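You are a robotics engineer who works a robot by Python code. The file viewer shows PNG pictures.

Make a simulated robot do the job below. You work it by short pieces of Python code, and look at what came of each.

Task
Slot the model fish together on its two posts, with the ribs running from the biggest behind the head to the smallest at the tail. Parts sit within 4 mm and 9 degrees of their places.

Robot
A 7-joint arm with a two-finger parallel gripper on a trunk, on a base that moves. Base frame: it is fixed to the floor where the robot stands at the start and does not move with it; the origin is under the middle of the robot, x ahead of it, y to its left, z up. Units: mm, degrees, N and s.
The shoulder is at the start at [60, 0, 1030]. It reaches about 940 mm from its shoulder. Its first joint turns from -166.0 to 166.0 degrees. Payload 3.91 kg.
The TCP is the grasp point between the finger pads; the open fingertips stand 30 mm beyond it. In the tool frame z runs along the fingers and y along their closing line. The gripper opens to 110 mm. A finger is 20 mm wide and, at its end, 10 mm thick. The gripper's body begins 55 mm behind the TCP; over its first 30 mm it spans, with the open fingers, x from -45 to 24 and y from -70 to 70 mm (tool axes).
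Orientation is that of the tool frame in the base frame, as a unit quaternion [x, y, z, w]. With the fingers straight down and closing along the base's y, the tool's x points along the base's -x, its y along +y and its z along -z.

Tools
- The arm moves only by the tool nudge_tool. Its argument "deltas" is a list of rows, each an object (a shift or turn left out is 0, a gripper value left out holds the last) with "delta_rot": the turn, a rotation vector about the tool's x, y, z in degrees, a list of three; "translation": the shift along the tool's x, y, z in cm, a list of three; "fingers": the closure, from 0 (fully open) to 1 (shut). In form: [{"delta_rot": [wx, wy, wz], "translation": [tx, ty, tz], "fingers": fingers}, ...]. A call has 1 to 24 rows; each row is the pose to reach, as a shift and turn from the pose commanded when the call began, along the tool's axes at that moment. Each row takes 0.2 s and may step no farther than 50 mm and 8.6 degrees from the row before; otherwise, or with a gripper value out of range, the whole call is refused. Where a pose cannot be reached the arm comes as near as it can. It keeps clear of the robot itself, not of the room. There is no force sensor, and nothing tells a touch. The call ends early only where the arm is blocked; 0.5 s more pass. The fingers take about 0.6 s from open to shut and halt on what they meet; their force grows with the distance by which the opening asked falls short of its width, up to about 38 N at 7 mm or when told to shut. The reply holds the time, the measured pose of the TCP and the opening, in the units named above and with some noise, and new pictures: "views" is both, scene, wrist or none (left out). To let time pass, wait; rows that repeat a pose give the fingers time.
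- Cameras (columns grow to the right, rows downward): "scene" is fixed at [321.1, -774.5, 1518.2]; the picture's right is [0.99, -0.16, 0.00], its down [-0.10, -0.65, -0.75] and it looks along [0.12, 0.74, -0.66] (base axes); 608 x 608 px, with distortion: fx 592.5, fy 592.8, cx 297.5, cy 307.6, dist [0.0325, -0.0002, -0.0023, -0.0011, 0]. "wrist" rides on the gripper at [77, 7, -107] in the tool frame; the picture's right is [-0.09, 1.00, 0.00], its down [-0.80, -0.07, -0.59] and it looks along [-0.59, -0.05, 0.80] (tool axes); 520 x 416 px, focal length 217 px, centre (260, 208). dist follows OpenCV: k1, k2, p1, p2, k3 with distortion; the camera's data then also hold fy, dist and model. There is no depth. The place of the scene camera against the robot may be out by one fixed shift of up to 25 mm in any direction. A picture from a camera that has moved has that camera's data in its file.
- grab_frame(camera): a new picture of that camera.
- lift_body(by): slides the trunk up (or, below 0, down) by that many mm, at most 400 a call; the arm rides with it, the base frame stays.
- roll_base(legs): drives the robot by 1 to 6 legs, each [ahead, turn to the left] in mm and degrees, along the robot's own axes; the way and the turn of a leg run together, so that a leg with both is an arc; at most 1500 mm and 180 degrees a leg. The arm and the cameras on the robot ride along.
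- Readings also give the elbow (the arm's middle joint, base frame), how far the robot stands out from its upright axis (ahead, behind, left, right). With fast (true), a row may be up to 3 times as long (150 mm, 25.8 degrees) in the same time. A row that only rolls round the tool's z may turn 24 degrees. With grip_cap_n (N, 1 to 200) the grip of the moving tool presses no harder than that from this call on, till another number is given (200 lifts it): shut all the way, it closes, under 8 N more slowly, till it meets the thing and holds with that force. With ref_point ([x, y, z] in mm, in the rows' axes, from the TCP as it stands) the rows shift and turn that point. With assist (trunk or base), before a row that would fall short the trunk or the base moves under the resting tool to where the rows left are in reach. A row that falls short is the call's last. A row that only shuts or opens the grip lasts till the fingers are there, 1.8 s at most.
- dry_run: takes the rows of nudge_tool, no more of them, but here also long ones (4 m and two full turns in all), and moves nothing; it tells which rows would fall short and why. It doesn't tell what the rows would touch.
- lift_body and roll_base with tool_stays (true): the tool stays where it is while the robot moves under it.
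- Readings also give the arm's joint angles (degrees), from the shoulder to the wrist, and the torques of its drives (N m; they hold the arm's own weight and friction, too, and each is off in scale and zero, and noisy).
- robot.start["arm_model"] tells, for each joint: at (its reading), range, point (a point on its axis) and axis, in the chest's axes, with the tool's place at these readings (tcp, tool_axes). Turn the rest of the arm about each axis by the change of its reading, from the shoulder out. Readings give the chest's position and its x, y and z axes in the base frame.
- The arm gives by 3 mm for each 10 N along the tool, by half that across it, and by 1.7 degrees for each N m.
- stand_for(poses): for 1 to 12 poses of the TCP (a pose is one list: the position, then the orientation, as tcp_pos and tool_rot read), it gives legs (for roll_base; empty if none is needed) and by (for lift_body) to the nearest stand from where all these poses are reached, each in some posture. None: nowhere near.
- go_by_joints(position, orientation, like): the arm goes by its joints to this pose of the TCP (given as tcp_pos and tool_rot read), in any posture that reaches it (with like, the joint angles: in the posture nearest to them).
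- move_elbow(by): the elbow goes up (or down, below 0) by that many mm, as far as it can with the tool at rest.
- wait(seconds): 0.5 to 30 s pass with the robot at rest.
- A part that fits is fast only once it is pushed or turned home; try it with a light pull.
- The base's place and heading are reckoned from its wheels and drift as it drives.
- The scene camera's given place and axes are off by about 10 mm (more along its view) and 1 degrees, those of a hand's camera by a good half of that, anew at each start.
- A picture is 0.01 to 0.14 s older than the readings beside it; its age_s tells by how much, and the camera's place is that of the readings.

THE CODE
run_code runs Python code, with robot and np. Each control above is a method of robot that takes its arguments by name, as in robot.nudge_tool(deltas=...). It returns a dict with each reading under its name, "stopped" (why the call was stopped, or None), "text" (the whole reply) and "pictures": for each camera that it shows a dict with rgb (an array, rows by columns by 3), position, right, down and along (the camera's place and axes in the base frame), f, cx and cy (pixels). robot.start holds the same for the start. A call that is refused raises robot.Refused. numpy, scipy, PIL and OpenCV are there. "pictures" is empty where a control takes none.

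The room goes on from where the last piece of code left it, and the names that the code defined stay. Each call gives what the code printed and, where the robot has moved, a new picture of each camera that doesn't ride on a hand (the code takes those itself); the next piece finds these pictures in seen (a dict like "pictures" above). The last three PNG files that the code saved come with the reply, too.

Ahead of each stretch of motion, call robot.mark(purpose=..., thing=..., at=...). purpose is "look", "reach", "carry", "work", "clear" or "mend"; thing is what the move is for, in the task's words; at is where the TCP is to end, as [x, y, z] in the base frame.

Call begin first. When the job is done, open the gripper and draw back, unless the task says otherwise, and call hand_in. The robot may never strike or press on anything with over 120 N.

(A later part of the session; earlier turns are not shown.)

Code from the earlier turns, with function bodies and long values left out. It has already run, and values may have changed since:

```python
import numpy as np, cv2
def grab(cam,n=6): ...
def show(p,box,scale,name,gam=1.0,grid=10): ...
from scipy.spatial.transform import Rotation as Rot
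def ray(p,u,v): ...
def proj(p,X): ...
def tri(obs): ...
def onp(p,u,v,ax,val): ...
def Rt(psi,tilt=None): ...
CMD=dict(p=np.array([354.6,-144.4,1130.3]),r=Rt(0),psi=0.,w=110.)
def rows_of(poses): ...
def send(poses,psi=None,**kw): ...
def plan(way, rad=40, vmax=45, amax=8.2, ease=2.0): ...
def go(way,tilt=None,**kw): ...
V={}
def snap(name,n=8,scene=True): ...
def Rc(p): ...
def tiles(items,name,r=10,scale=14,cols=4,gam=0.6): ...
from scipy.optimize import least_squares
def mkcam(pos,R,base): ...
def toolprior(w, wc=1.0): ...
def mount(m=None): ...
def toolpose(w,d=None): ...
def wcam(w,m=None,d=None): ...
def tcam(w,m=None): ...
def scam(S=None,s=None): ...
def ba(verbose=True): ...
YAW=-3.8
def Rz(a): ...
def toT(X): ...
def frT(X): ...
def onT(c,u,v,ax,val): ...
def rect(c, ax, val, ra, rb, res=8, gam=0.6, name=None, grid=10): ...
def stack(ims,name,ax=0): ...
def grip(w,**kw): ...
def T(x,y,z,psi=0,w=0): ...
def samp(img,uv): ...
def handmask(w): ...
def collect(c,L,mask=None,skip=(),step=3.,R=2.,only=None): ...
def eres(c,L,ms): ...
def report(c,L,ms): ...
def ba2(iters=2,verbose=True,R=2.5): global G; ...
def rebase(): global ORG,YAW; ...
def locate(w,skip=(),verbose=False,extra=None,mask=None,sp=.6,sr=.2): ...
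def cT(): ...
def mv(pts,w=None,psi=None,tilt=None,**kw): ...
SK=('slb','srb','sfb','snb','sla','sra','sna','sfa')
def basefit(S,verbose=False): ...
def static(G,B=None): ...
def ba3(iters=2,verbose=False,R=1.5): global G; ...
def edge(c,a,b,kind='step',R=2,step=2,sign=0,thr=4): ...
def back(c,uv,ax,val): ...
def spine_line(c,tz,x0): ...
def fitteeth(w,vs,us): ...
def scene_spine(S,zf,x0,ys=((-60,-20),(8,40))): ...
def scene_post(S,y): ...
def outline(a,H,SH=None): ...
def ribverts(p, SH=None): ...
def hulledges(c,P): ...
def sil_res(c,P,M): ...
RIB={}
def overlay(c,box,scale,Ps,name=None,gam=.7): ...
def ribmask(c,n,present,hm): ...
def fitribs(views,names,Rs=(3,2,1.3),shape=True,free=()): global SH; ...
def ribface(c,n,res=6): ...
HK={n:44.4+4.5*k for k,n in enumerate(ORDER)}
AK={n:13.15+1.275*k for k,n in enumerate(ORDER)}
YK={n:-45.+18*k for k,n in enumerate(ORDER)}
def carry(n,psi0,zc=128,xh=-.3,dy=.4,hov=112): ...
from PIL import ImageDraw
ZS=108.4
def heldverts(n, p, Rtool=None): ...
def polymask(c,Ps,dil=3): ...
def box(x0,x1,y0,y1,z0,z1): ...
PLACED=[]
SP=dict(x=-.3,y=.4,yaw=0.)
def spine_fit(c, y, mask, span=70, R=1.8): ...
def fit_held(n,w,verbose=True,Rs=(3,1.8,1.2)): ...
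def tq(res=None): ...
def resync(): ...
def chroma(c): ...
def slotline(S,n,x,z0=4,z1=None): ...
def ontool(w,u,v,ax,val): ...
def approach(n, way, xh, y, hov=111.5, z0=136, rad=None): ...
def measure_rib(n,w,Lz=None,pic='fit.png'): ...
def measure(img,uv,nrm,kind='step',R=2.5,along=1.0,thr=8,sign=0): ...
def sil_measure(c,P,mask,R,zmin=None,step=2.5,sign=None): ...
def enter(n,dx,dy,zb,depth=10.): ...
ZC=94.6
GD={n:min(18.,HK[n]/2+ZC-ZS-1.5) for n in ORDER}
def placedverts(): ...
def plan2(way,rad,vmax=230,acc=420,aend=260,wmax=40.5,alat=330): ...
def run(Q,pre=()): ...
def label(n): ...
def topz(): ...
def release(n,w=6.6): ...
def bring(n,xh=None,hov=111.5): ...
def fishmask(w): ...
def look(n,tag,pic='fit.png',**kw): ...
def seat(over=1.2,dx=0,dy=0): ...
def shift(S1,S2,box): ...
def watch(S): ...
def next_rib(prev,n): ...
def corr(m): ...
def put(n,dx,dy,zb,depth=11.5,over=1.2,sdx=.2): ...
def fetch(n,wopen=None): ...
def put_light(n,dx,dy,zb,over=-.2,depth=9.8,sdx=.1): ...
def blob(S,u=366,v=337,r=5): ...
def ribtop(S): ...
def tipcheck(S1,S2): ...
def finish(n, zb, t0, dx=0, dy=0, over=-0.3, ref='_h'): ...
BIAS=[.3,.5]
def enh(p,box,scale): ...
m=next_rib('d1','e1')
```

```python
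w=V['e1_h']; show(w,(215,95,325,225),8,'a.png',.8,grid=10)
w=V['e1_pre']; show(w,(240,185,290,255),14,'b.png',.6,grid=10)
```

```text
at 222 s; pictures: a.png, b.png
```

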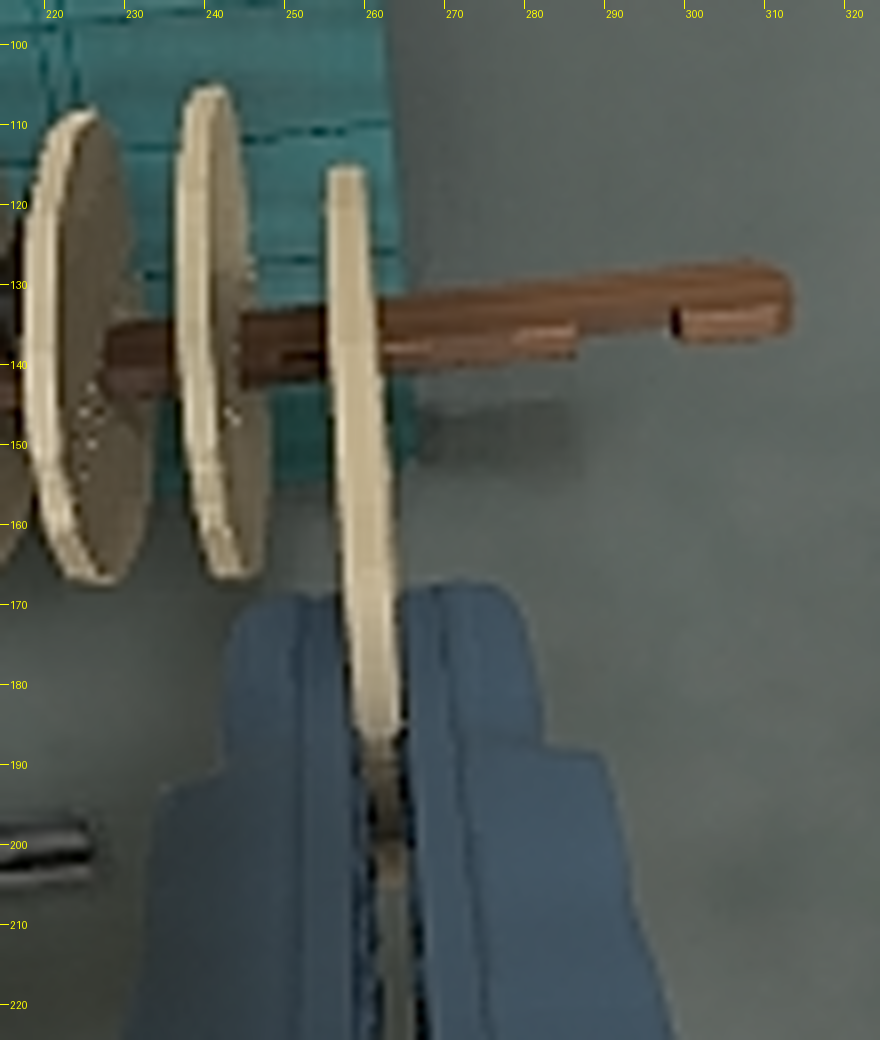

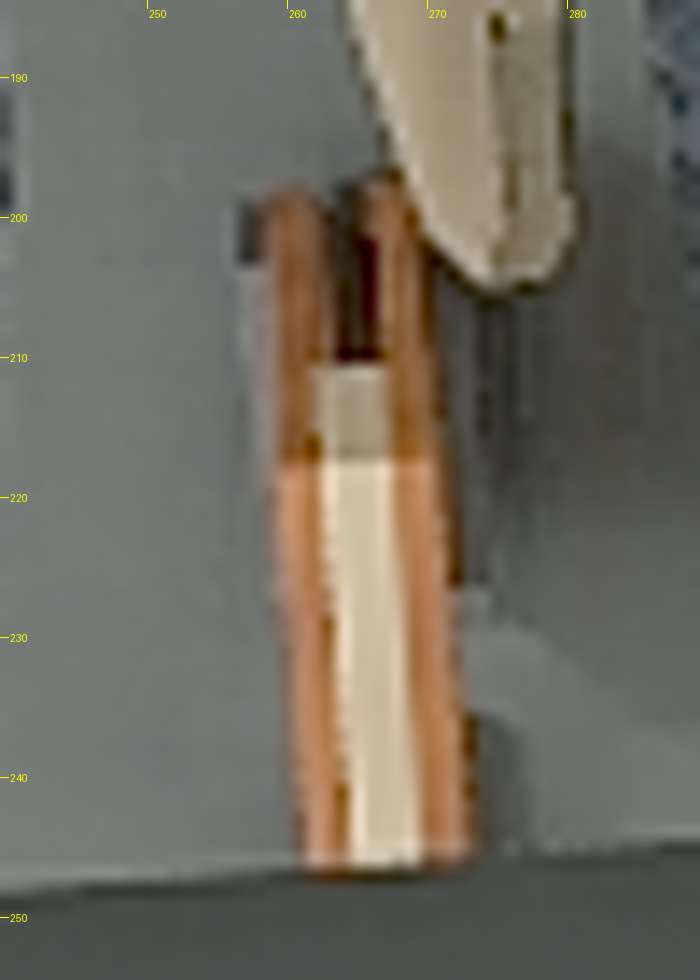

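```python
print([k for k in V if k[:2] in('b2','c1','b4','c2')])
P0=list(PLACED)
for n in ['b2','c1','c2']:
    PLACED[:]=P0[:P0.index(n)]
    for tag in ['_h','_n','_e','_s']:
        if n+tag in V:
            print(n,tag, toT(toolpose(V[n+tag])[0]))
            try: measure_rib(n,V[n+tag],pic=None)
            except Exception as e: print(e)
PLACED[:]=P0
print(HK['e1'],AK['e1'],GD['e1'],RIB['e1'])
```

```text
['b4_pre', 'b4_grip', 'b4_h', 'b4_s', 'b4_m', 'b4_m2', 'b4_h2', 'b4_e', 'b4_s2', 'c2_pre', 'c2_h', 'c2_e', 'c2_s', 'c1_pre', 'c1_h', 'c1_e', 'c1_s', 'b2_pre', 'b2_h', 'b2_e', 'b2_s']
b2 _h [ -0.36 172.79 221.84]
rib wrist x -1.13 y 172.06 (n=3) z 111.44 | scene foot z 111.84 slot x -0.39 [-0.39 -0.35 -0.37 -0.42 -0.51 -0.7  -0.8  -0.79 -0.72 -0.56 -0.49 -0.49]
spine wrist [[-0.77, 0.28, 18.0], [-1.61, -0.25, 19.0]] scene [[nan, 0.0, 0.0], [nan, 0.0, 0.0]] => dx wrist -0.06 scene nan dy -0.36
b2 _e [ -0.06 171.91 208.22]
rib wrist x -0.89 y 171.03 (n=3) z 97.82 | scene foot z 96.50 slot x -0.33 [-0.58 -0.55 -0.47 -0.38 -0.26 -0.21]
spine wrist [[-0.83, 0.22, 21.0], [-1.8, -0.75, 19.0]] scene [[nan, 0.0, 0.0], [nan, 0.0, 0.0]] => dx wrist -0.43 scene nan dy 0.67
b2 _s [ -0.54 173.1  155.65]
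rib wrist x -1.12 y 172.36 (n=3) z 45.26 | scene foot z 46.09 slot x -2.43 [-4.31 -3.25 -1.73  0.79]
spine wrist [[-1.68, 0.62, 25.0], [-2.32, -0.14, 16.0]] scene [[nan, 0.0, 0.0], [nan, 0.0, 0.0]] => dx wrist -0.88 scene nan dy -0.66
c1 _h [ -0.68 153.93 216.71]
rib wrist x -1.22 y 153.74 (n=3) z 110.81 | scene foot z 113.04 slot x -0.57 [-0.58 -0.59 -0.63 -0.64 -0.66 -0.73 -0.76 -0.75 -0.7  -0.62 -0.52]
spine wrist [[-1.0, 0.17, 24.0], [-1.82, -0.56, 22.0]] scene [[nan, 0.0, 0.0], [nan, 0.0, 0.0]] => dx wrist -0.19 scene nan dy -0.04
c1 _e [ -1.69 154.13 204.62]
rib wrist x -1.90 y 154.05 (n=3) z 98.73 | scene foot z 98.93 slot x -1.13 [-1.56 -1.59 -1.51 -1.35 -1.2  -1.17 -1.06]
spine wrist [[-1.23, 0.28, 25.0], [-1.9, -0.22, 21.0]] scene [[nan, 0.0, 0.0], [nan, 0.0, 0.0]] => dx wrist 0.34 scene nan dy -0.35
c1 _s [ -0.95 153.84 153.9 ]
rib wrist x -1.23 y 153.55 (n=3) z 48.00 | scene foot z 44.92 slot x -2.07 [ 0.55  1.83 -4.96 -3.76 -2.21]
spine wrist [[-1.1, 0.23, 30.0], [-2.08, -0.8, 25.0]] scene [[nan, 0.0, 0.0], [nan, 0.0, 0.0]] => dx wrist -0.36 scene nan dy 0.15
c2 _h [ -0.09 117.24 208.16]
rib wrist x 0.72 y 117.40 (n=3) z 111.26 | scene foot z 112.65 slot x 0.97 [1.05 0.97 0.96 0.93 0.85 0.79 0.76 0.77 0.85 0.92 1.02 1.03]
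spine wrist [[-1.12, 0.17, 43.0], [-1.36, 0.17, 41.0]] scene [[-2.21, 0.81, 9.0], [-0.92, -0.04, 7.0]] => dx wrist -1.96 scene -2.53 dy 0.30
c2 _e [ -2.45 116.7  193.19]
rib wrist x -1.44 y 116.79 (n=3) z 96.29 | scene foot z 95.76 slot x -1.01 [-1.37 -1.11 -1.02 -0.93 -1.   -1.09 -1.11 -1.07 -1.1  -1.15 -1.2  -1.23]
spine wrist [[-1.44, 0.17, 42.0], [-1.68, 0.14, 44.0]] scene [[-1.67, 0.15, 10.0], [-1.7, 0.3, 9.0]] => dx wrist -0.12 scene -0.67 dy 0.91
c2 _s [ -2.81 117.46 147.9 ]
rib wrist x -1.63 y 117.46 (n=3) z 51.00 | scene foot z 47.40 slot x -1.68 [-1.06 -1.35 -1.62 -1.92 -2.26 -2.74]
spine wrist [[-2.26, 0.2, 44.0], [-2.28, 0.14, 45.0]] scene [[-2.16, 0.12, 12.0], [-1.64, -0.17, 7.0]] => dx wrist -0.64 scene -0.22 dy 0.24
102.9 29.725 18.0 [  -1.41 -181.1     5.89   -0.28   29.67  102.18]
at 222 s; pictures: none, as the robot has not moved
```

```python
n='e1'; robot.mark(purpose='work',thing=label(n),at=frT([0,YK[n],ZC+HK[n]/2-GD[n]+30]).tolist())
q=cT()+[1.9,-.55,0]
mv([q+[0,0,-1.2],q+[0,0,-4],q+[0,0,-8]])
m=look(n,'_n'); print(m, cT())
```

```text
t 223.3 cmd [ 520.77   63.24 1054.13] err [-0.07  0.96 -0.03] drot [ 0.34 -0.13 -0.26] grip 2.8 stopped None
tool [  0.47 189.25 218.3 ] rot [ 0.1  -0.22 -0.24] minus cmd [-0.53  0.3  -0.1 ] d [-0.   -0.26 -0.27 -0.11 -0.12 -0.05]
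rib wrist x -0.89 y 189.53 (n=3) z 103.40 | scene foot z 106.22 slot x -0.09 [-0.58 -0.56 -0.47 -0.3  -0.19 -0.14 -0.16 -0.17]
spine wrist [[-0.63, 0.27, 14.0], [-0.81, -0.14, 14.0]] scene [[nan, 0.0, 0.0], [nan, 0.0, 0.0]] => dx wrist 0.17 scene nan dy 0.17
{'x': array([ -0.89, 189.53, 103.4 ,  -0.22,   0.1 ,  -0.24]), 'dxw': np.float64(0.17329114403597112), 'dxs': np.float64(nan), 'dy': np.float64(0.174326332550379), 'sw': np.float64(-0.7176806790639894), 'ss': np.float64(nan), 't': array([  0.47, 189.25, 218.3 ]), 'zs': np.float64(106.21722853080826)} [  1.   188.95 218.4 ]
at 223 s; pictures: scene, fit.png
```

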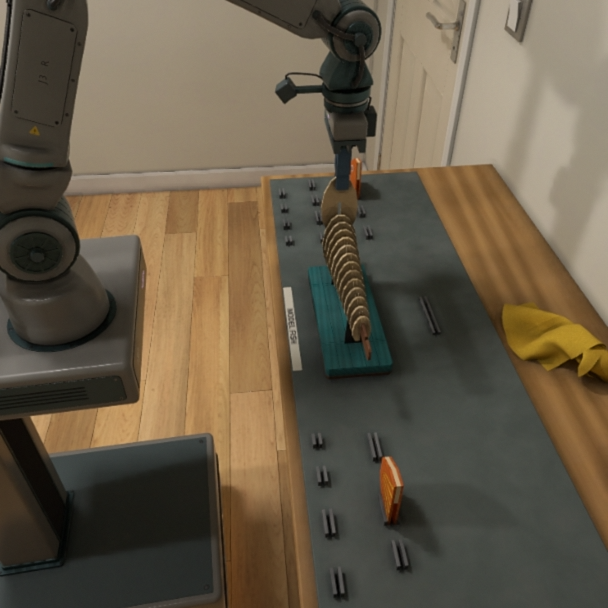

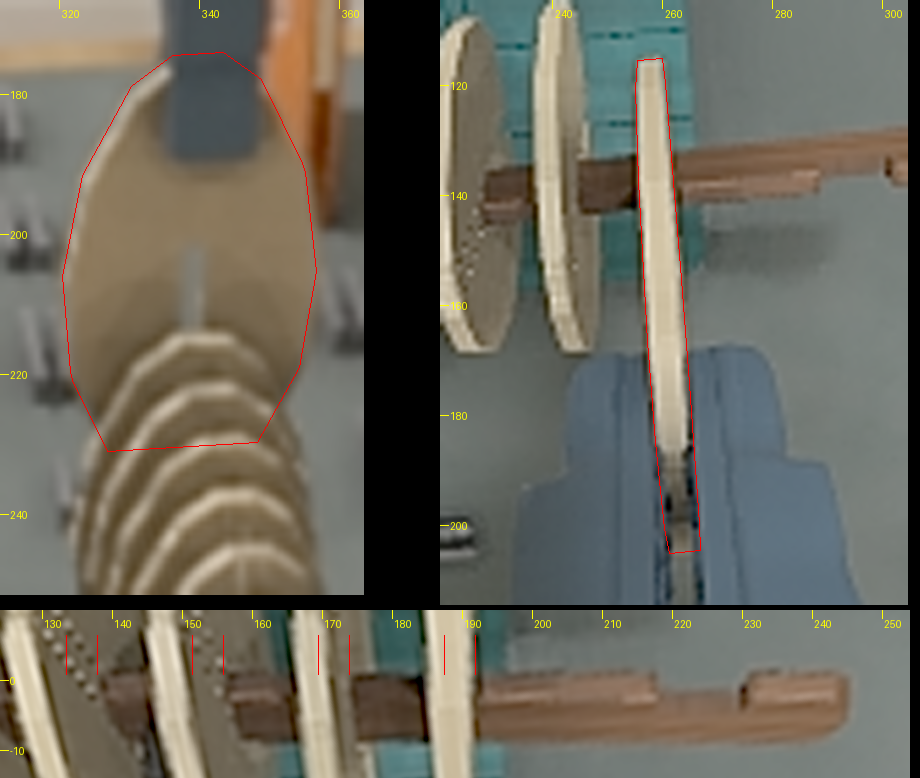

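```python
print(tipcheck(V['e1_h']['S'],V['e1_n']['S']), blob(V['e1_n']['S']))
finish('e1',103.4,218.3,dx=0,dy=0.1,over=-.7)
```

```text
tail end moved (px) 0.0
{'tail': array([0., 0.]), 'head': array([0., 0.])} 337.9041293486953
t 224.1 cmd [ 520.77   63.34 1048.63] err [-0.57 -0.64 -1.03] drot [ 0.23 -0.12 -0.26] grip 2.8 stopped None
tail end moved (px) 0.01
[ 0.53 -0.47 -0.09  0.15  0.04  0.06 -0.06]
t 225.8 cmd [520.77  63.34 994.48] err [-1.77  0.46 -0.18] drot [ 0.34 -0.13 -0.26] grip 2.8 stopped None
torque change [-0.42 -0.35 -0.2   0.71 -0.04 -0.02  0.05]
tool [  0.22 189.04 158.31] rot [ 0.17 -0.12 -0.22] minus cmd [-0.78 -0.01 -0.44] d [ 0.09 -0.27 -0.45 -0.06 -0.03 -0.02]
foot z 43.4, seat 43.1
tail end moved (px) 0.03
at 226 s; pictures: scene, a.png
```

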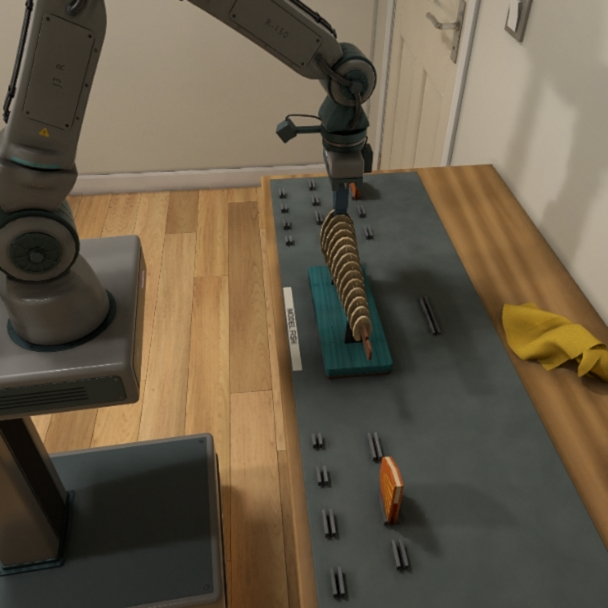

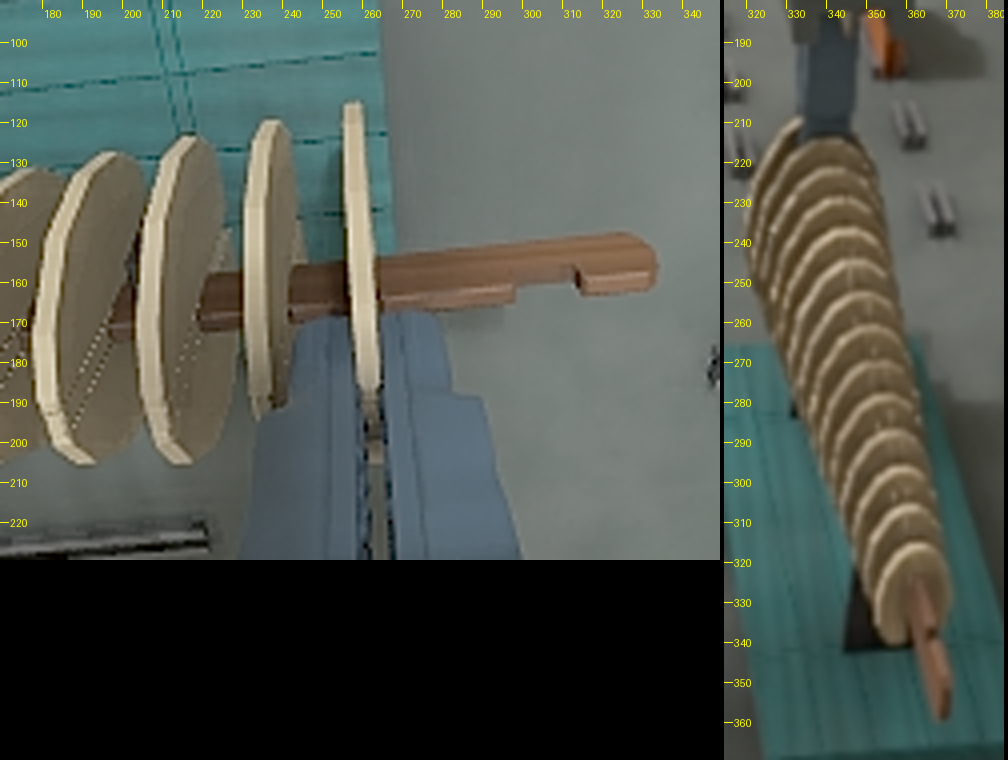

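```python
ims=[]
for k in V:
    try:
        c=wcam(V[k]); o=toT(c['position']); uv=proj(c,frT(np.array([[-1.5,-262,40.]])))[0]; dep=(frT(np.array([-1.5,-262,40.]))-c['position'])@c['along']
        uv2=proj(c,frT(np.array([[81.5,480,45.]])))[0]; dep2=(frT(np.array([81.5,480,45.]))-c['position'])@c['along']
        if dep>0 and 0<uv[0]<520 and 0<uv[1]<245: print('tail',k,o.round(),uv.round(),round(dep))
        if dep2>0 and 0<uv2[0]<520 and 0<uv2[1]<245: print('head',k,o.round(),uv2.round(),round(dep2))
    except Exception as e: pass
```

```text
tail w0 [-227.  -30.  399.] [142. 196.] 425
head w0 [-227.  -30.  399.] [498. 219.] 466
tail w1 [-174. -188.  314.] [236. 200.] 330
tail w2 [   5. -261.  269.] [248.  54.] 186
tail w3 [   1. -254.  186.] [252.  67.] 123
head w12 [-106.  323.  308.] [336. 217.] 339
head w13 [ -9. 376. 263.] [183. 174.] 241
head w14 [-10. 378. 187.] [158. 215.] 179
head b4_pre [ -5. 592. 205.] [366. 194.] 192
head b4_grip [ -5. 592. 205.] [365. 194.] 192
head b4_h [-76. 140. 319.] [514. 163.] 298
head b4_h2 [-76. 138. 317.] [513. 164.] 299
head c2_pre [ 79. 322. 201.] [269. 243.] 219
tail d3_pre [ -74. -207.  196.] [364. 133.] 156
head a4_pre [-77. 411. 187.] [ 52. 187.] 162
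tail a2_h [-76.  47. 296.] [  7. 152.] 262
tail b1_h [-76.  30. 293.] [ 20. 152.] 260
tail b1_e [-76.  31. 278.] [  7. 158.] 247
tail d2_pre [ -73. -143.  180.] [356. 217.] 180
tail d2_h [-75.  13. 292.] [ 33. 151.] 259
tail d2_e [-76.  12. 277.] [ 23. 156.] 247
head c1_h [-76. 157. 321.] [498. 164.] 302
head c1_e [-77. 157. 308.] [505. 168.] 293
head b2_h [-76. 176. 326.] [482. 163.] 305
head b2_e [-75. 176. 312.] [492. 167.] 294
tail a3_h [-76.  -6. 289.] [ 46. 151.] 255
tail a3_e [-76.  -6. 275.] [ 36. 156.] 244
tail a3_s [-76.  -6. 245.] [ 11. 168.] 219
tail a1_h [-75. -24. 285.] [ 57. 150.] 251
tail a1_n [-76. -23. 278.] [ 53. 154.] 246
tail a1_s [-76. -24. 246.] [ 29. 165.] 219
tail d1_h [-76. -42. 283.] [ 72. 151.] 249
tail d1_n [-75. -40. 275.] [ 66. 153.] 243
tail d1_s [-76. -41. 244.] [ 45. 165.] 218
tail e1_pre [   2. -106.  219.] [267. 226.] 237
head e1_h [-77. 193. 330.] [465. 162.] 311
head e1_n [-75. 192. 322.] [471. 163.] 304
head e1_s [-75. 192. 262.] [511. 185.] 256
at 226 s; pictures: none, as the robot has not moved
```

```python
A=[rect(wcam(V[k]),0,-7,(-300,-220),(-8,95),4.2,.6) for k in ['w1','d3_pre','d2_pre']]
stack(A,'a.png',1)
B=[rect(wcam(V[k]),0,76,(435,535),(-8,100),3.4,.6) for k in ['w12','w13','w14']]
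B2=[rect(wcam(V[k]),0,76,(435,535),(-8,100),3.4,.6) for k in ['a4_pre','b4_pre','e1_n']]
stack(B,'b.png',1); stack(B2,'c.png',1)
```

```text
at 226 s; pictures: a.png, b.png, c.png
```

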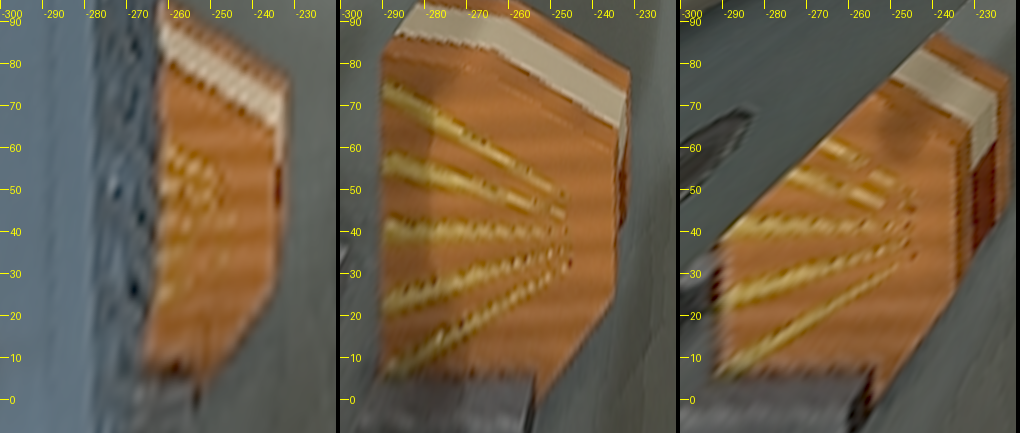

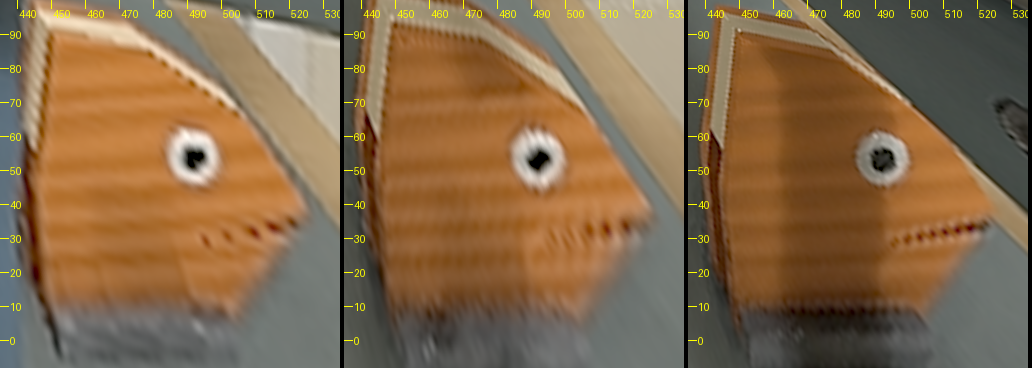

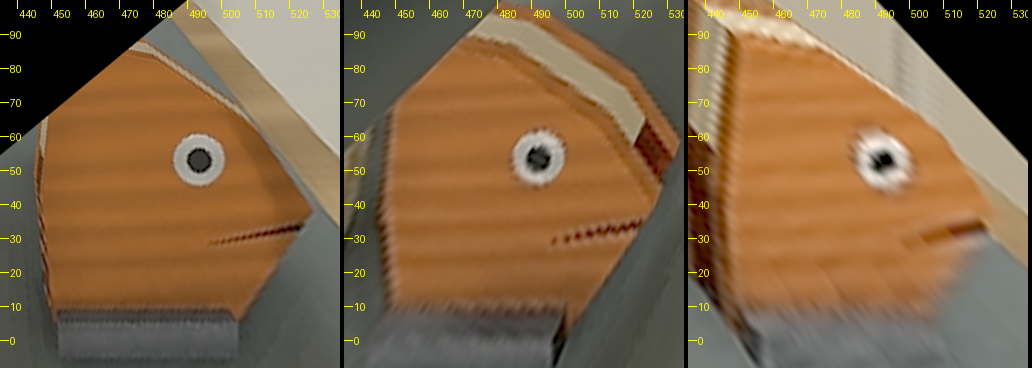

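```python
def partverts(out,x,th=11.):
    # out: outline (y,z) about the inner edge / foot; x: x,y,z, lean about y, pitch about x, yaw
    P=np.array([[s*th/2,a,b] for s in(-1,1) for a,b in out])
    return Rot.from_rotvec([x[4],x[3],x[5]],degrees=True).apply(P)+x[:3]
TO=np.array([[0,24],[0,62],[-29.5,78],[-55.3,82],[-55.3,0],[-19,0]],float)
HO=np.array([[3,0],[0,40],[3,88],[32,84],[59,66],[78,38],[53,0]],float)
def fitpart(out,x0,keys,th=11.,free=(0,1,3,5),shape=True,masks=None,zmin=12):
    cs=[wcam(V[k]) for k in keys]; x=np.array(x0,float); out=out.copy(); free=list(free)
    for R in(3,2,1.3):
        P=partverts(out,x,th); Ms=[]
        for k,c in zip(keys,cs):
            mk=handmask(V[k])|(masks[k] if masks and k in masks else False)
            Ms.append(sil_measure(chroma(c),P,mk,R,zmin=zmin,step=1.5))
        def un(k):
            xx=x.copy(); xx[free]=k[:len(free)]; oo=out+(k[len(free)+1:].reshape(-1,2) if shape else 0); return oo,xx,k[len(free)]
        def f(k):
            oo,xx,t=un(k); P=partverts(oo,xx,t); r=[sil_res(c,P,M) for c,M in zip(cs,Ms) if len(M)]
            e=np.concatenate(r); return np.r_[e/np.sqrt(1+(e/.6)**2),k[len(free)+1:]*.4,(k[:len(free)]-x[free])*.05,(k[len(free)]-th)*.1]
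        k=least_squares(f,np.r_[x[free],th,np.zeros(out.size if shape else 0)]).x; out,x,th=un(k)
    P=partverts(out,x,th); print([(kk,len(M),np.round(np.median(np.abs(sil_res(c,P,M))),2) if len(M) else None) for kk,c,M in zip(keys,cs,Ms)])
    return out,x,th
mk=np.zeros((416,520),bool); mk[:207]=True
to,tx,tth=fitpart(TO,[-1.5,-234.5,0,0,0,0],['w2','w3','d3_pre','d2_pre','e1_pre'],masks={'e1_pre':mk}); print(to,tx,tth)
ho,hx,hth=fitpart(HO,[81.5,447,0,0,0,0],['w13','w14','a4_pre','b4_pre','c2_pre']); print(ho,hx,hth)
def ov(k,P,sc=4,pad=10):
    c=wcam(V[k]); u=proj(c,frT(P)); b=np.r_[np.maximum(u.min(0)-pad,0),np.minimum(u.max(0)+pad,[520,416])].astype(int); return overlay(c,b,sc,[P])
stack([ov(k,partverts(to,tx,tth),3) for k in ['w2','w3','d3_pre','e1_pre']],'a.png',1)
stack([ov(k,partverts(ho,hx,hth),2.6) for k in ['w14','a4_pre','b4_pre','c2_pre']],'b.png',1)
```

```text
[('w2', 91, np.float64(0.09)), ('w3', 191, np.float64(0.08)), ('d3_pre', 140, np.float64(0.09)), ('d2_pre', 57, np.float64(0.19)), ('e1_pre', 38, np.float64(0.72))]
[[  0.15  25.73]
 [  0.06  58.29]
 [-31.36  78.3 ]
 [-55.59  82.43]
 [-54.58   0.  ]
 [-17.79  -0.94]] [  -1.67 -234.93    0.      0.17    0.     -0.21] 11.01942252356891
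[('w13', 74, np.float64(0.22)), ('w14', 86, np.float64(0.06)), ('a4_pre', 79, np.float64(0.13)), ('b4_pre', 94, np.float64(0.09)), ('c2_pre', 50, np.float64(0.11))]
[[ 2.03 -0.08]
 [-2.21 40.22]
 [ 2.93 88.16]
 [33.55 82.14]
 [61.65 62.38]
 [78.09 39.37]
 [51.98  0.67]] [ 81.5  448.17   0.    -0.1    0.    -0.05] 10.694902771433027
at 226 s; pictures: a.png, b.png
```

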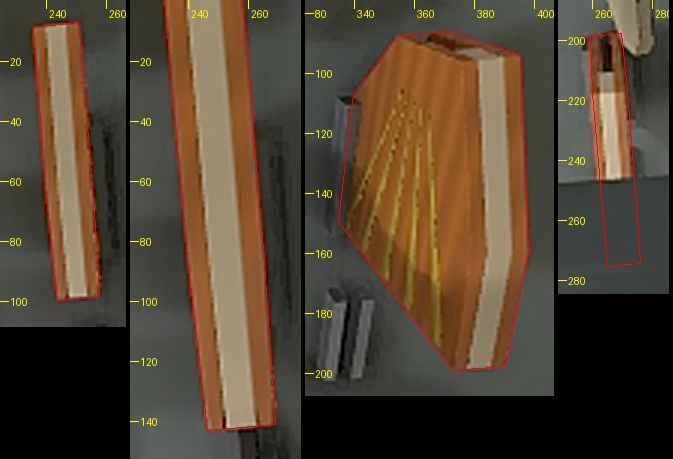

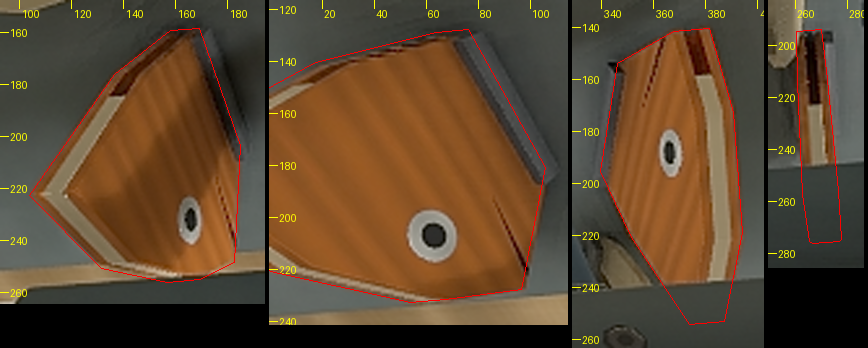

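```python
release('e1')
q=cT(); g=np.array([-1.5,-264.5,86.]); w0=CMD['w']
robot.mark(purpose='reach',thing='tail',at=frT(g).tolist())
way=[T(q[0],q[1],181,0,w0),T(q[0],q[1],200,0,w0),T(g[0],g[1],178,-90*.88,24),T(g[0],g[1],122,-90,24),T(*g,-90,24)]
Q=plan2(way,[0,(15,40),(55,40),0]); print(np.c_[toT(Q[:,:3]),Q[:,3]-YAW,Q[:,4]].round(1))
run(Q)
w=snap('T_pre',5); c=wcam(w); print(toT(toolpose(w)[0]))
overlay(c,np.array([200,90,330,255]),5,[partverts(to,tx,tth)],'a.png')
```

```text
t 226.5 cmd [520.77  63.34 994.48] err [-1.67  0.26 -0.28] drot [-0.23  0.01 -0.26] grip 7.6 stopped None
[[   1.   189.   166.5    0.     6.6]
 [   1.   189.   185.8    0.     6.6]
 [   1.   183.4  195.1   -1.     6.8]
 [   0.9  161.9  198.3   -4.7    7.6]
 [   0.6  124.7  196.9  -11.2    9.1]
 [   0.4   80.6  194.7  -18.9   10.8]
 [   0.2   36.6  192.6  -26.6   12.5]
 [  -0.1   -7.5  190.5  -34.3   14.1]
 [  -0.3  -51.6  188.3  -42.    15.8]
 [  -0.6  -95.6  186.2  -49.7   17.5]
 [  -0.8 -139.7  184.1  -57.4   19.2]
 [  -1.1 -183.8  181.9  -65.1   20.9]
 [  -1.3 -225.1  179.1  -72.5   22.5]
 [  -1.4 -250.9  169.9  -78.5   23.5]
 [  -1.5 -262.7  154.8  -83.4   23.9]
 [  -1.5 -264.5  130.5  -88.4   24. ]
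 [  -1.5 -264.5  105.1  -90.    24. ]
 [  -1.5 -264.5   90.8  -90.    24. ]
 [  -1.5 -264.5   86.   -90.    24. ]]
t 230.7 cmd [ 490.44 -389.2   921.73] err [-1.34 -0.4  -0.13] drot [-0.   -0.16  0.03] grip 23.5 stopped None
19 rows
[  -1.9  -264.79   85.94]
at 231 s; pictures: scene, a.png
```

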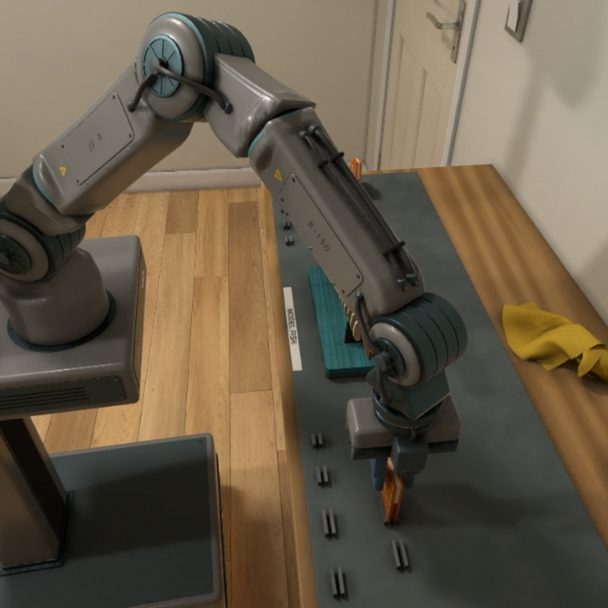

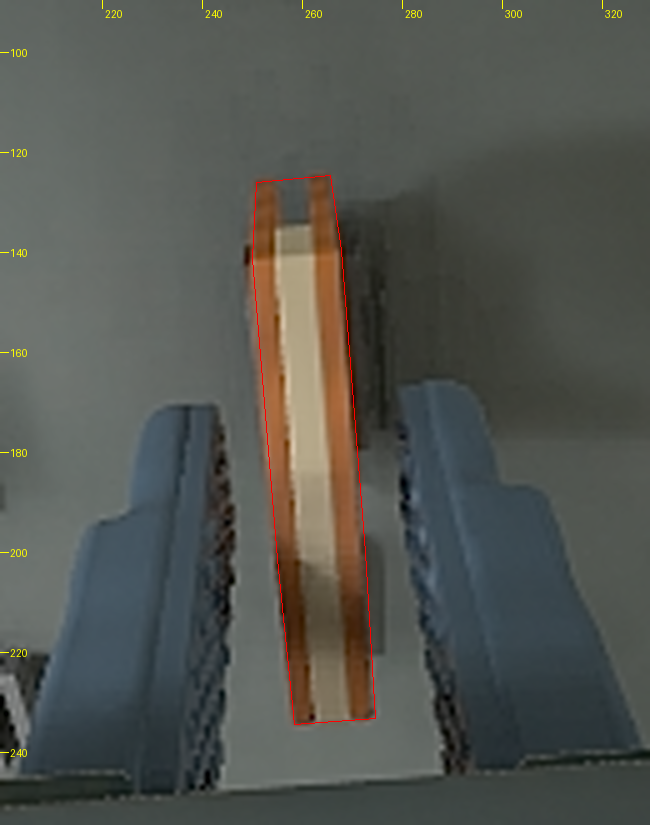

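```python
grip(0)
wg=snap('T_grip',5)
q=cT(); L=86.; xh=-.6; y=-95.3
robot.mark(purpose='carry',thing='tail',at=frT([-.9,-92.3,L+56]).tolist())
way=[T(q[0],q[1],L+14,-90),T(q[0],q[1],L+130,-90),T(xh,y,L+130,-90),T(xh,y,L+114.5,-90)]
Q=plan2(way,[0,(70,70),(30,15)]); Q=np.r_[Q[:-1],[T(xh,y,L+113,-90),T(xh,y,L+111.5,-90)]]; print(toT(Q[:,:3]).round(1))
run(Q)
w=snap('T_h',6); t,r=locate(w,SK,mask=fishmask(w))
show(w,(150,0,370,250),4,'a.png',.7,grid=20)
```

```text
t 231.3 cmd [ 490.44 -389.2   921.73] err [-1.14 -0.4  -0.03] drot [-0.   -0.16 -0.13] grip 9.9 stopped None
[[  -1.5 -264.5   94. ]
 [  -1.5 -264.5  118. ]
 [  -1.5 -264.1  156.3]
 [  -1.5 -256.   186.2]
 [  -1.4 -239.1  204.9]
 [  -1.2 -211.8  214.8]
 [  -1.  -170.5  216. ]
 [  -0.8 -130.6  216. ]
 [  -0.7 -106.4  213.7]
 [  -0.6  -96.   205.4]
 [  -0.6  -95.3  199. ]
 [  -0.6  -95.3  197.5]]
t 234.2 cmd [ 501.72 -220.37 1033.23] err [-1.22 -2.03  0.77] drot [-0.   -0.16  0.03] grip 9.9 stopped None
12 rows
tool [ -0.9  -95.86 197.21] rot [ 0.12 -0.06 -0.05] minus cmd [-0.3  -0.56 -0.29] d [-0.05  0.11 -0.23  0.08  0.06 -0.05]
at 234 s; pictures: scene, a.png
```

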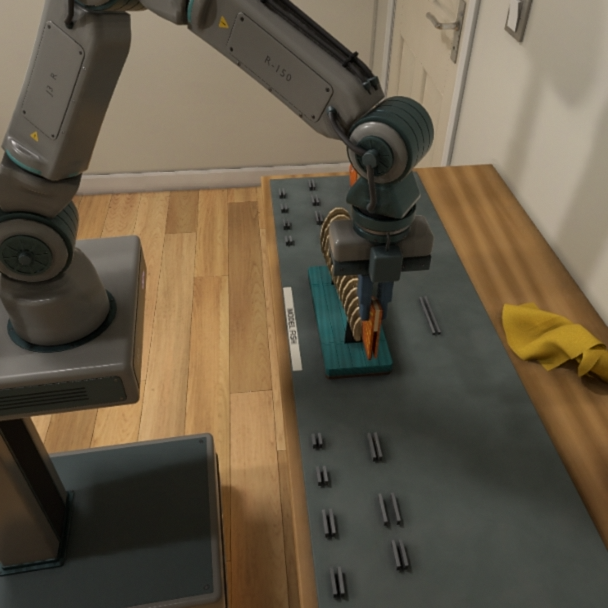

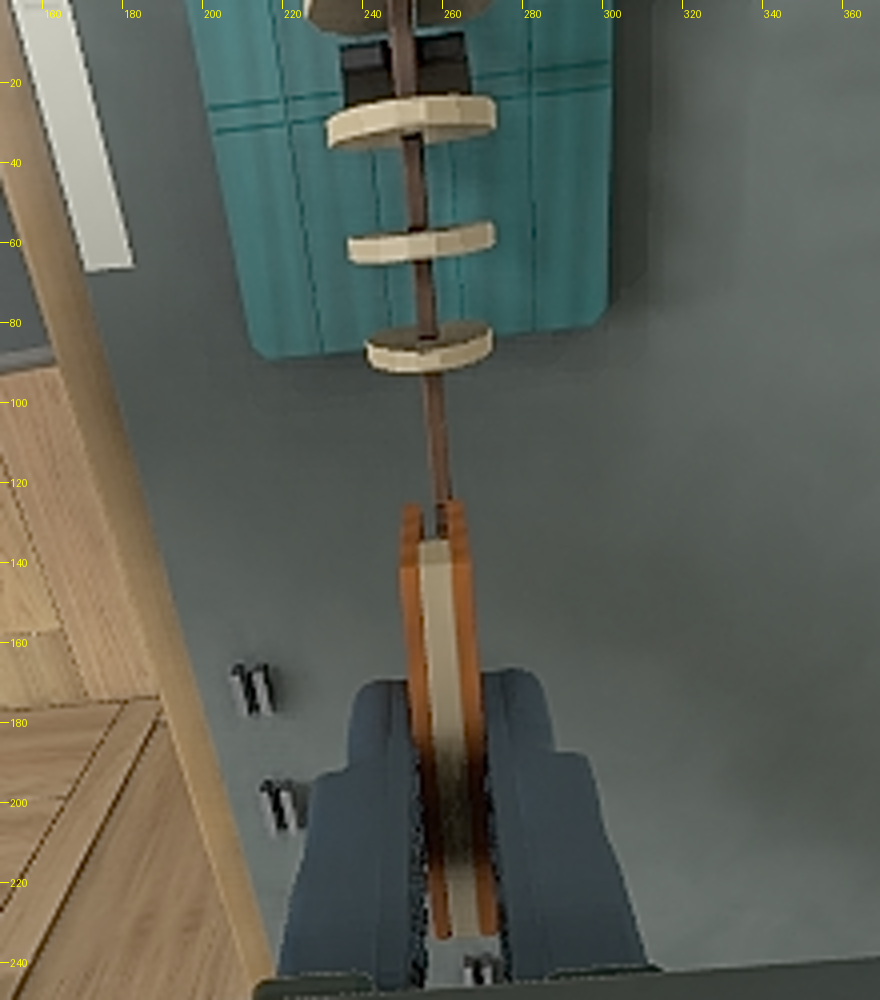

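```python
def xprofile(c,ax,val,fixed,xs):
    # colours along x at a fixed other coordinate
    P=np.zeros((len(xs),3)); P[:,0]=xs; P[:,ax]=val; P[:,3-ax]=fixed
    uv=proj(c,frT(P)).astype(np.float32)
    return cv2.remap(c['rgb'].astype(np.float32),uv[None,:,0],uv[None,:,1],cv2.INTER_CUBIC)[0]
w=V['T_h']; c=wcam(w); print(toT(c['position']))
t=toT(toolpose(w)[0]); yi=t[1]+29.9; zf=t[2]-85.94
A=rect(c,2,ZS,(-85,-5),(-10,10),11,.6,grid=5); B=rect(c,1,yi,(-12,12),(zf+15,zf+66),11,.6,grid=5)
stack([A,B],'a.png',0)
def spine_x(c,y0,y1,x0=-.9):
    out=[]
    for dx,z in((-2,ZS),(2,ZS-20)) if toT(c['position'])[0]>x0+2 else ((-2,ZS-20),(2,ZS)):
        uv=edge(chroma(c),[x0+dx,y0,z],[x0+dx,y1,z],R=2,step=1); P=back(c,uv,2,z); out.append(P)
    return out
for y0,y1 in[(-70,-52),(-40,-31),(-22,-13)]:
    o=spine_x(c,y0,y1); print(y0,[ (np.round(np.median(P[:,0]),2),len(P)) for P in o if len(P)])
# tail: outer faces' edges along its inner edge and top
for s in(-1,1):
    for a,b in[((0,26),(0,56)),((-2,60),(-22,73))]:
        A_=np.array([t[0]+s*5.5,yi+a[0],zf+a[1]]);B_=np.array([t[0]+s*5.5,yi+b[0],zf+b[1]])
        uv=edge(chroma(c),A_,B_,R=2,step=1)
        if a[0]==0: P=back(c,uv,1,yi)
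        else:
            P=[]
            for u,v in uv:
                d=ray(c,u,v)@Rz(YAW); o=toT(c['position']); n=np.cross([1,0,0],B_-A_); P.append(o+d*((A_-o)@n)/(d@n))
            P=np.array(P)
        print(s,a,P[:,0].round(2))
```

```text
[  2.   -21.09 301.58]
-70 [(np.float64(-1.37), 23), (np.float64(2.7), 21)]
-40 [(np.float64(-1.38), 8), (np.float64(2.52), 12)]
-22 [(np.float64(-1.43), 10), (np.float64(2.44), 14)]
-1 (0, 26) [-6.3  -6.31 -6.29 -6.28 -6.35 -6.47 -6.54 -6.52 -6.49 -6.47 -6.44 -6.4  -6.35]
-1 (-2, 60) [-6.44 -6.45 -6.45 -6.42 -6.38 -6.34 -6.32 -6.33 -6.35 -6.37 -6.39 -6.41 -6.42 -6.4  -6.33 -6.23 -6.18 -6.19 -6.23 -6.28 -6.33 -6.37 -6.41 -6.46 -6.51 -6.55 -6.56 -6.54 -6.49 -6.38 -6.35 -6.36 -6.42
 -6.48 -6.52 -6.55 -6.56 -6.56]
1 (0, 26) [4.46 4.51 4.51 4.47 4.46 4.51 4.61 4.63 4.6  4.56 4.53 4.53 4.56]
1 (-2, 60) [4.57 4.53 4.49 4.46 4.44 4.43 4.45 4.49 4.54 4.57 4.58 4.58 4.57 4.55 4.52 4.5  4.48 4.48 4.49 4.51 4.55 4.58 4.6  4.6  4.6  4.58 4.56 4.54 4.52 4.53 4.55 4.59 4.6  4.6  4.61 4.6  4.6  4.58 4.56]
at 234 s; pictures: a.png
```

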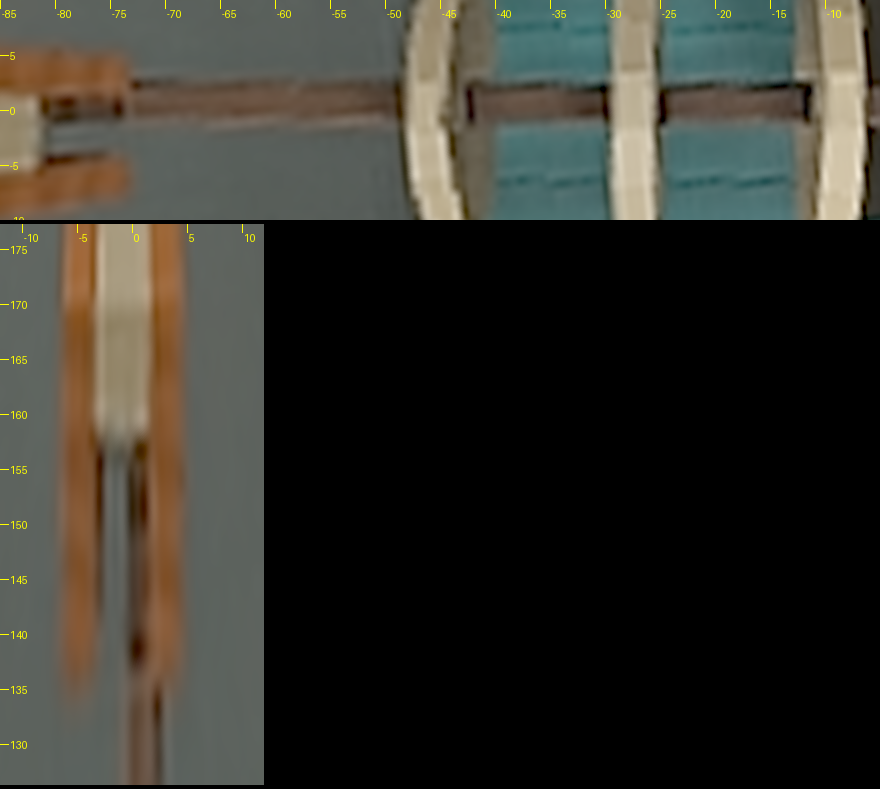

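```python
ims=[]
for k in ['e1_pre','d2_pre','d3_pre','T_pre','w0','w1']:
    c=wcam(V[k]); I=rect(c,1,-234.85,(-12,9),(15,70),8,.6,grid=5); ImageDraw.Draw(I).text((40,20),k,fill=(255,255,255)); ims.append(I)
stack(ims,'a.png',1)
ims=[]
for k in ['e1_h','e1_n','e1_s','c2_pre']:
    c=scam(V[k]['S']); I=rect(c,1,-290,(-15,12),(-5,90),8,.6,grid=10); ims.append(I)
stack(ims,'b.png',1)
ims=[]
for k in ['c2_pre','w14','w13','w12','a4_pre']:
    c=wcam(V[k]); I=rect(c,1,447.3,(70,93),(15,95),8,.6,grid=5); ImageDraw.Draw(I).text((40,20),k,fill=(255,255,255)); ims.append(I)
stack(ims,'c.png',1)
```

```text
at 234 s; pictures: a.png, b.png, c.png
```

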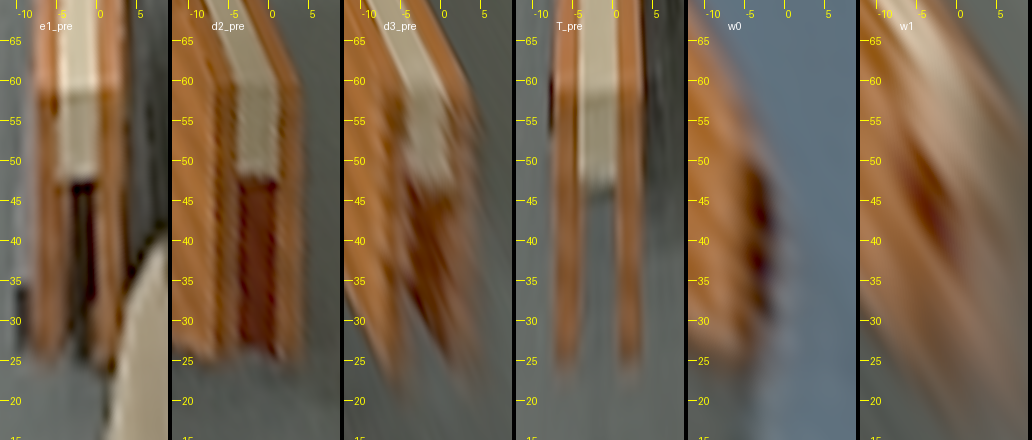

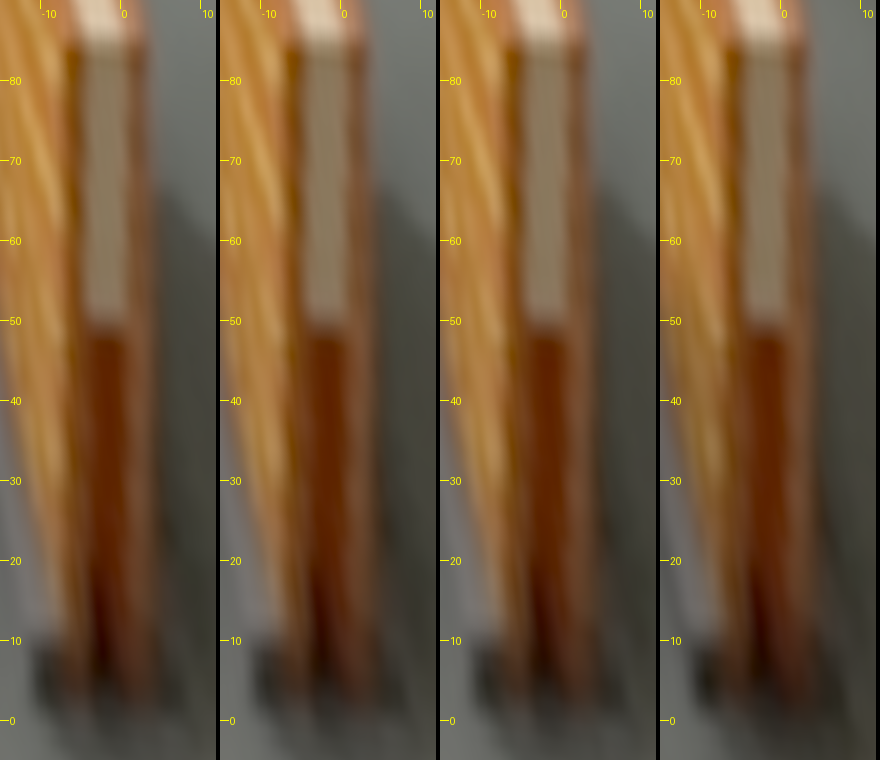

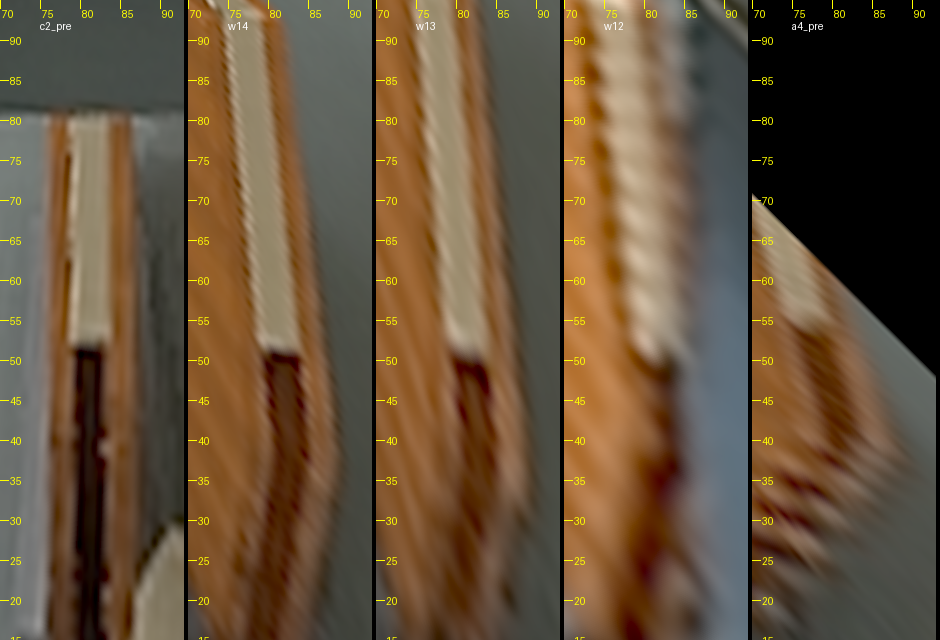

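```python
robot.mark(purpose='work',thing='tail',at=frT([.7,-92.3,146.8]).tolist())
q=cT()+[1.7,.7,0]
mv([q+[0,0,-.8],q+[0,0,-2.5],q+[0,0,-4.6]])
def part_x(w,yi,zf,segs,x0):
    c=wcam(w); ch=chroma(c); o=toT(c['position']); out=[]
    for a,b in segs:
        xs=[]
        for s in(-1,1):
            A_=np.array([x0+s*5.5,yi+a[0],zf+a[1]]);B_=np.array([x0+s*5.5,yi+b[0],zf+b[1]]); n=np.cross([1,0,0],B_-A_); P=[]
            for u,v in edge(ch,A_,B_,R=2,step=1):
                d=ray(c,u,v)@Rz(YAW); P.append(o+d*((A_-o)@n)/(d@n))
            xs.append(np.mean(np.array(P)[:,0]) if P else np.nan)
        out.append((np.mean(xs),xs[1]-xs[0]))
    return np.array(out)
def spine_c(w,y0,y1,x0):
    c=wcam(w); o=toT(c['position']); xs=[]
    for s in(-1,1):
        z=ZS-20 if (o[0]-x0)*s>2 else ZS
        P=back(c,edge(chroma(c),[x0+2*s,y0,z],[x0+2*s,y1,z],R=2,step=1),2,z); xs.append(np.mean(P[:,0]) if len(P) else np.nan)
    return np.mean(xs),xs[1]-xs[0]
def tlook(name,ys=((-62,-52),(-39,-31),(-22,-14))):
    w=snap(name,6); t,r=locate(w,SK,mask=fishmask(w)); yi=t[1]+29.9; zf=t[2]-85.94
    print('inner edge y %.2f foot z %.2f'%(yi,zf),'tail x',part_x(w,yi,zf,[((0,27),(0,56)),((-2,60),(-22,73))],t[0]).round(2).tolist(),'spine x',np.round([spine_c(w,a,b,.6) for a,b in ys],2).tolist())
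    return w
w=tlook('T_1')
stack([show(w,(210,0,310,200),4,None,.7,grid=20),show(V['T_h']['S'],(310,195,400,375),4.4,None,.7,grid=10).crop((0,0,280,800)),show(w['S'],(310,195,400,375),4.4,None,.7,grid=10).crop((0,0,330,800))],'a.png',1)
```

```text
t 235.1 cmd [ 503.46 -219.78 1028.63] err [-0.46 -1.02  0.07] drot [-0.   -0.16  0.03] grip 9.9 stopped None
tool [  1.57 -94.56 193.18] rot [ 0.01 -0.09 -0.  ] minus cmd [0.47 0.04 0.28] d [ 0.45 -0.15 -0.15 -0.02  0.03 -0.05]
inner edge y -64.66 foot z 107.24 tail x [[1.55, 10.91], [1.54, 10.94]] spine x [[0.55, 3.93], [0.42, 3.66], [0.44, 3.8]]
at 235 s; pictures: scene, a.png
```

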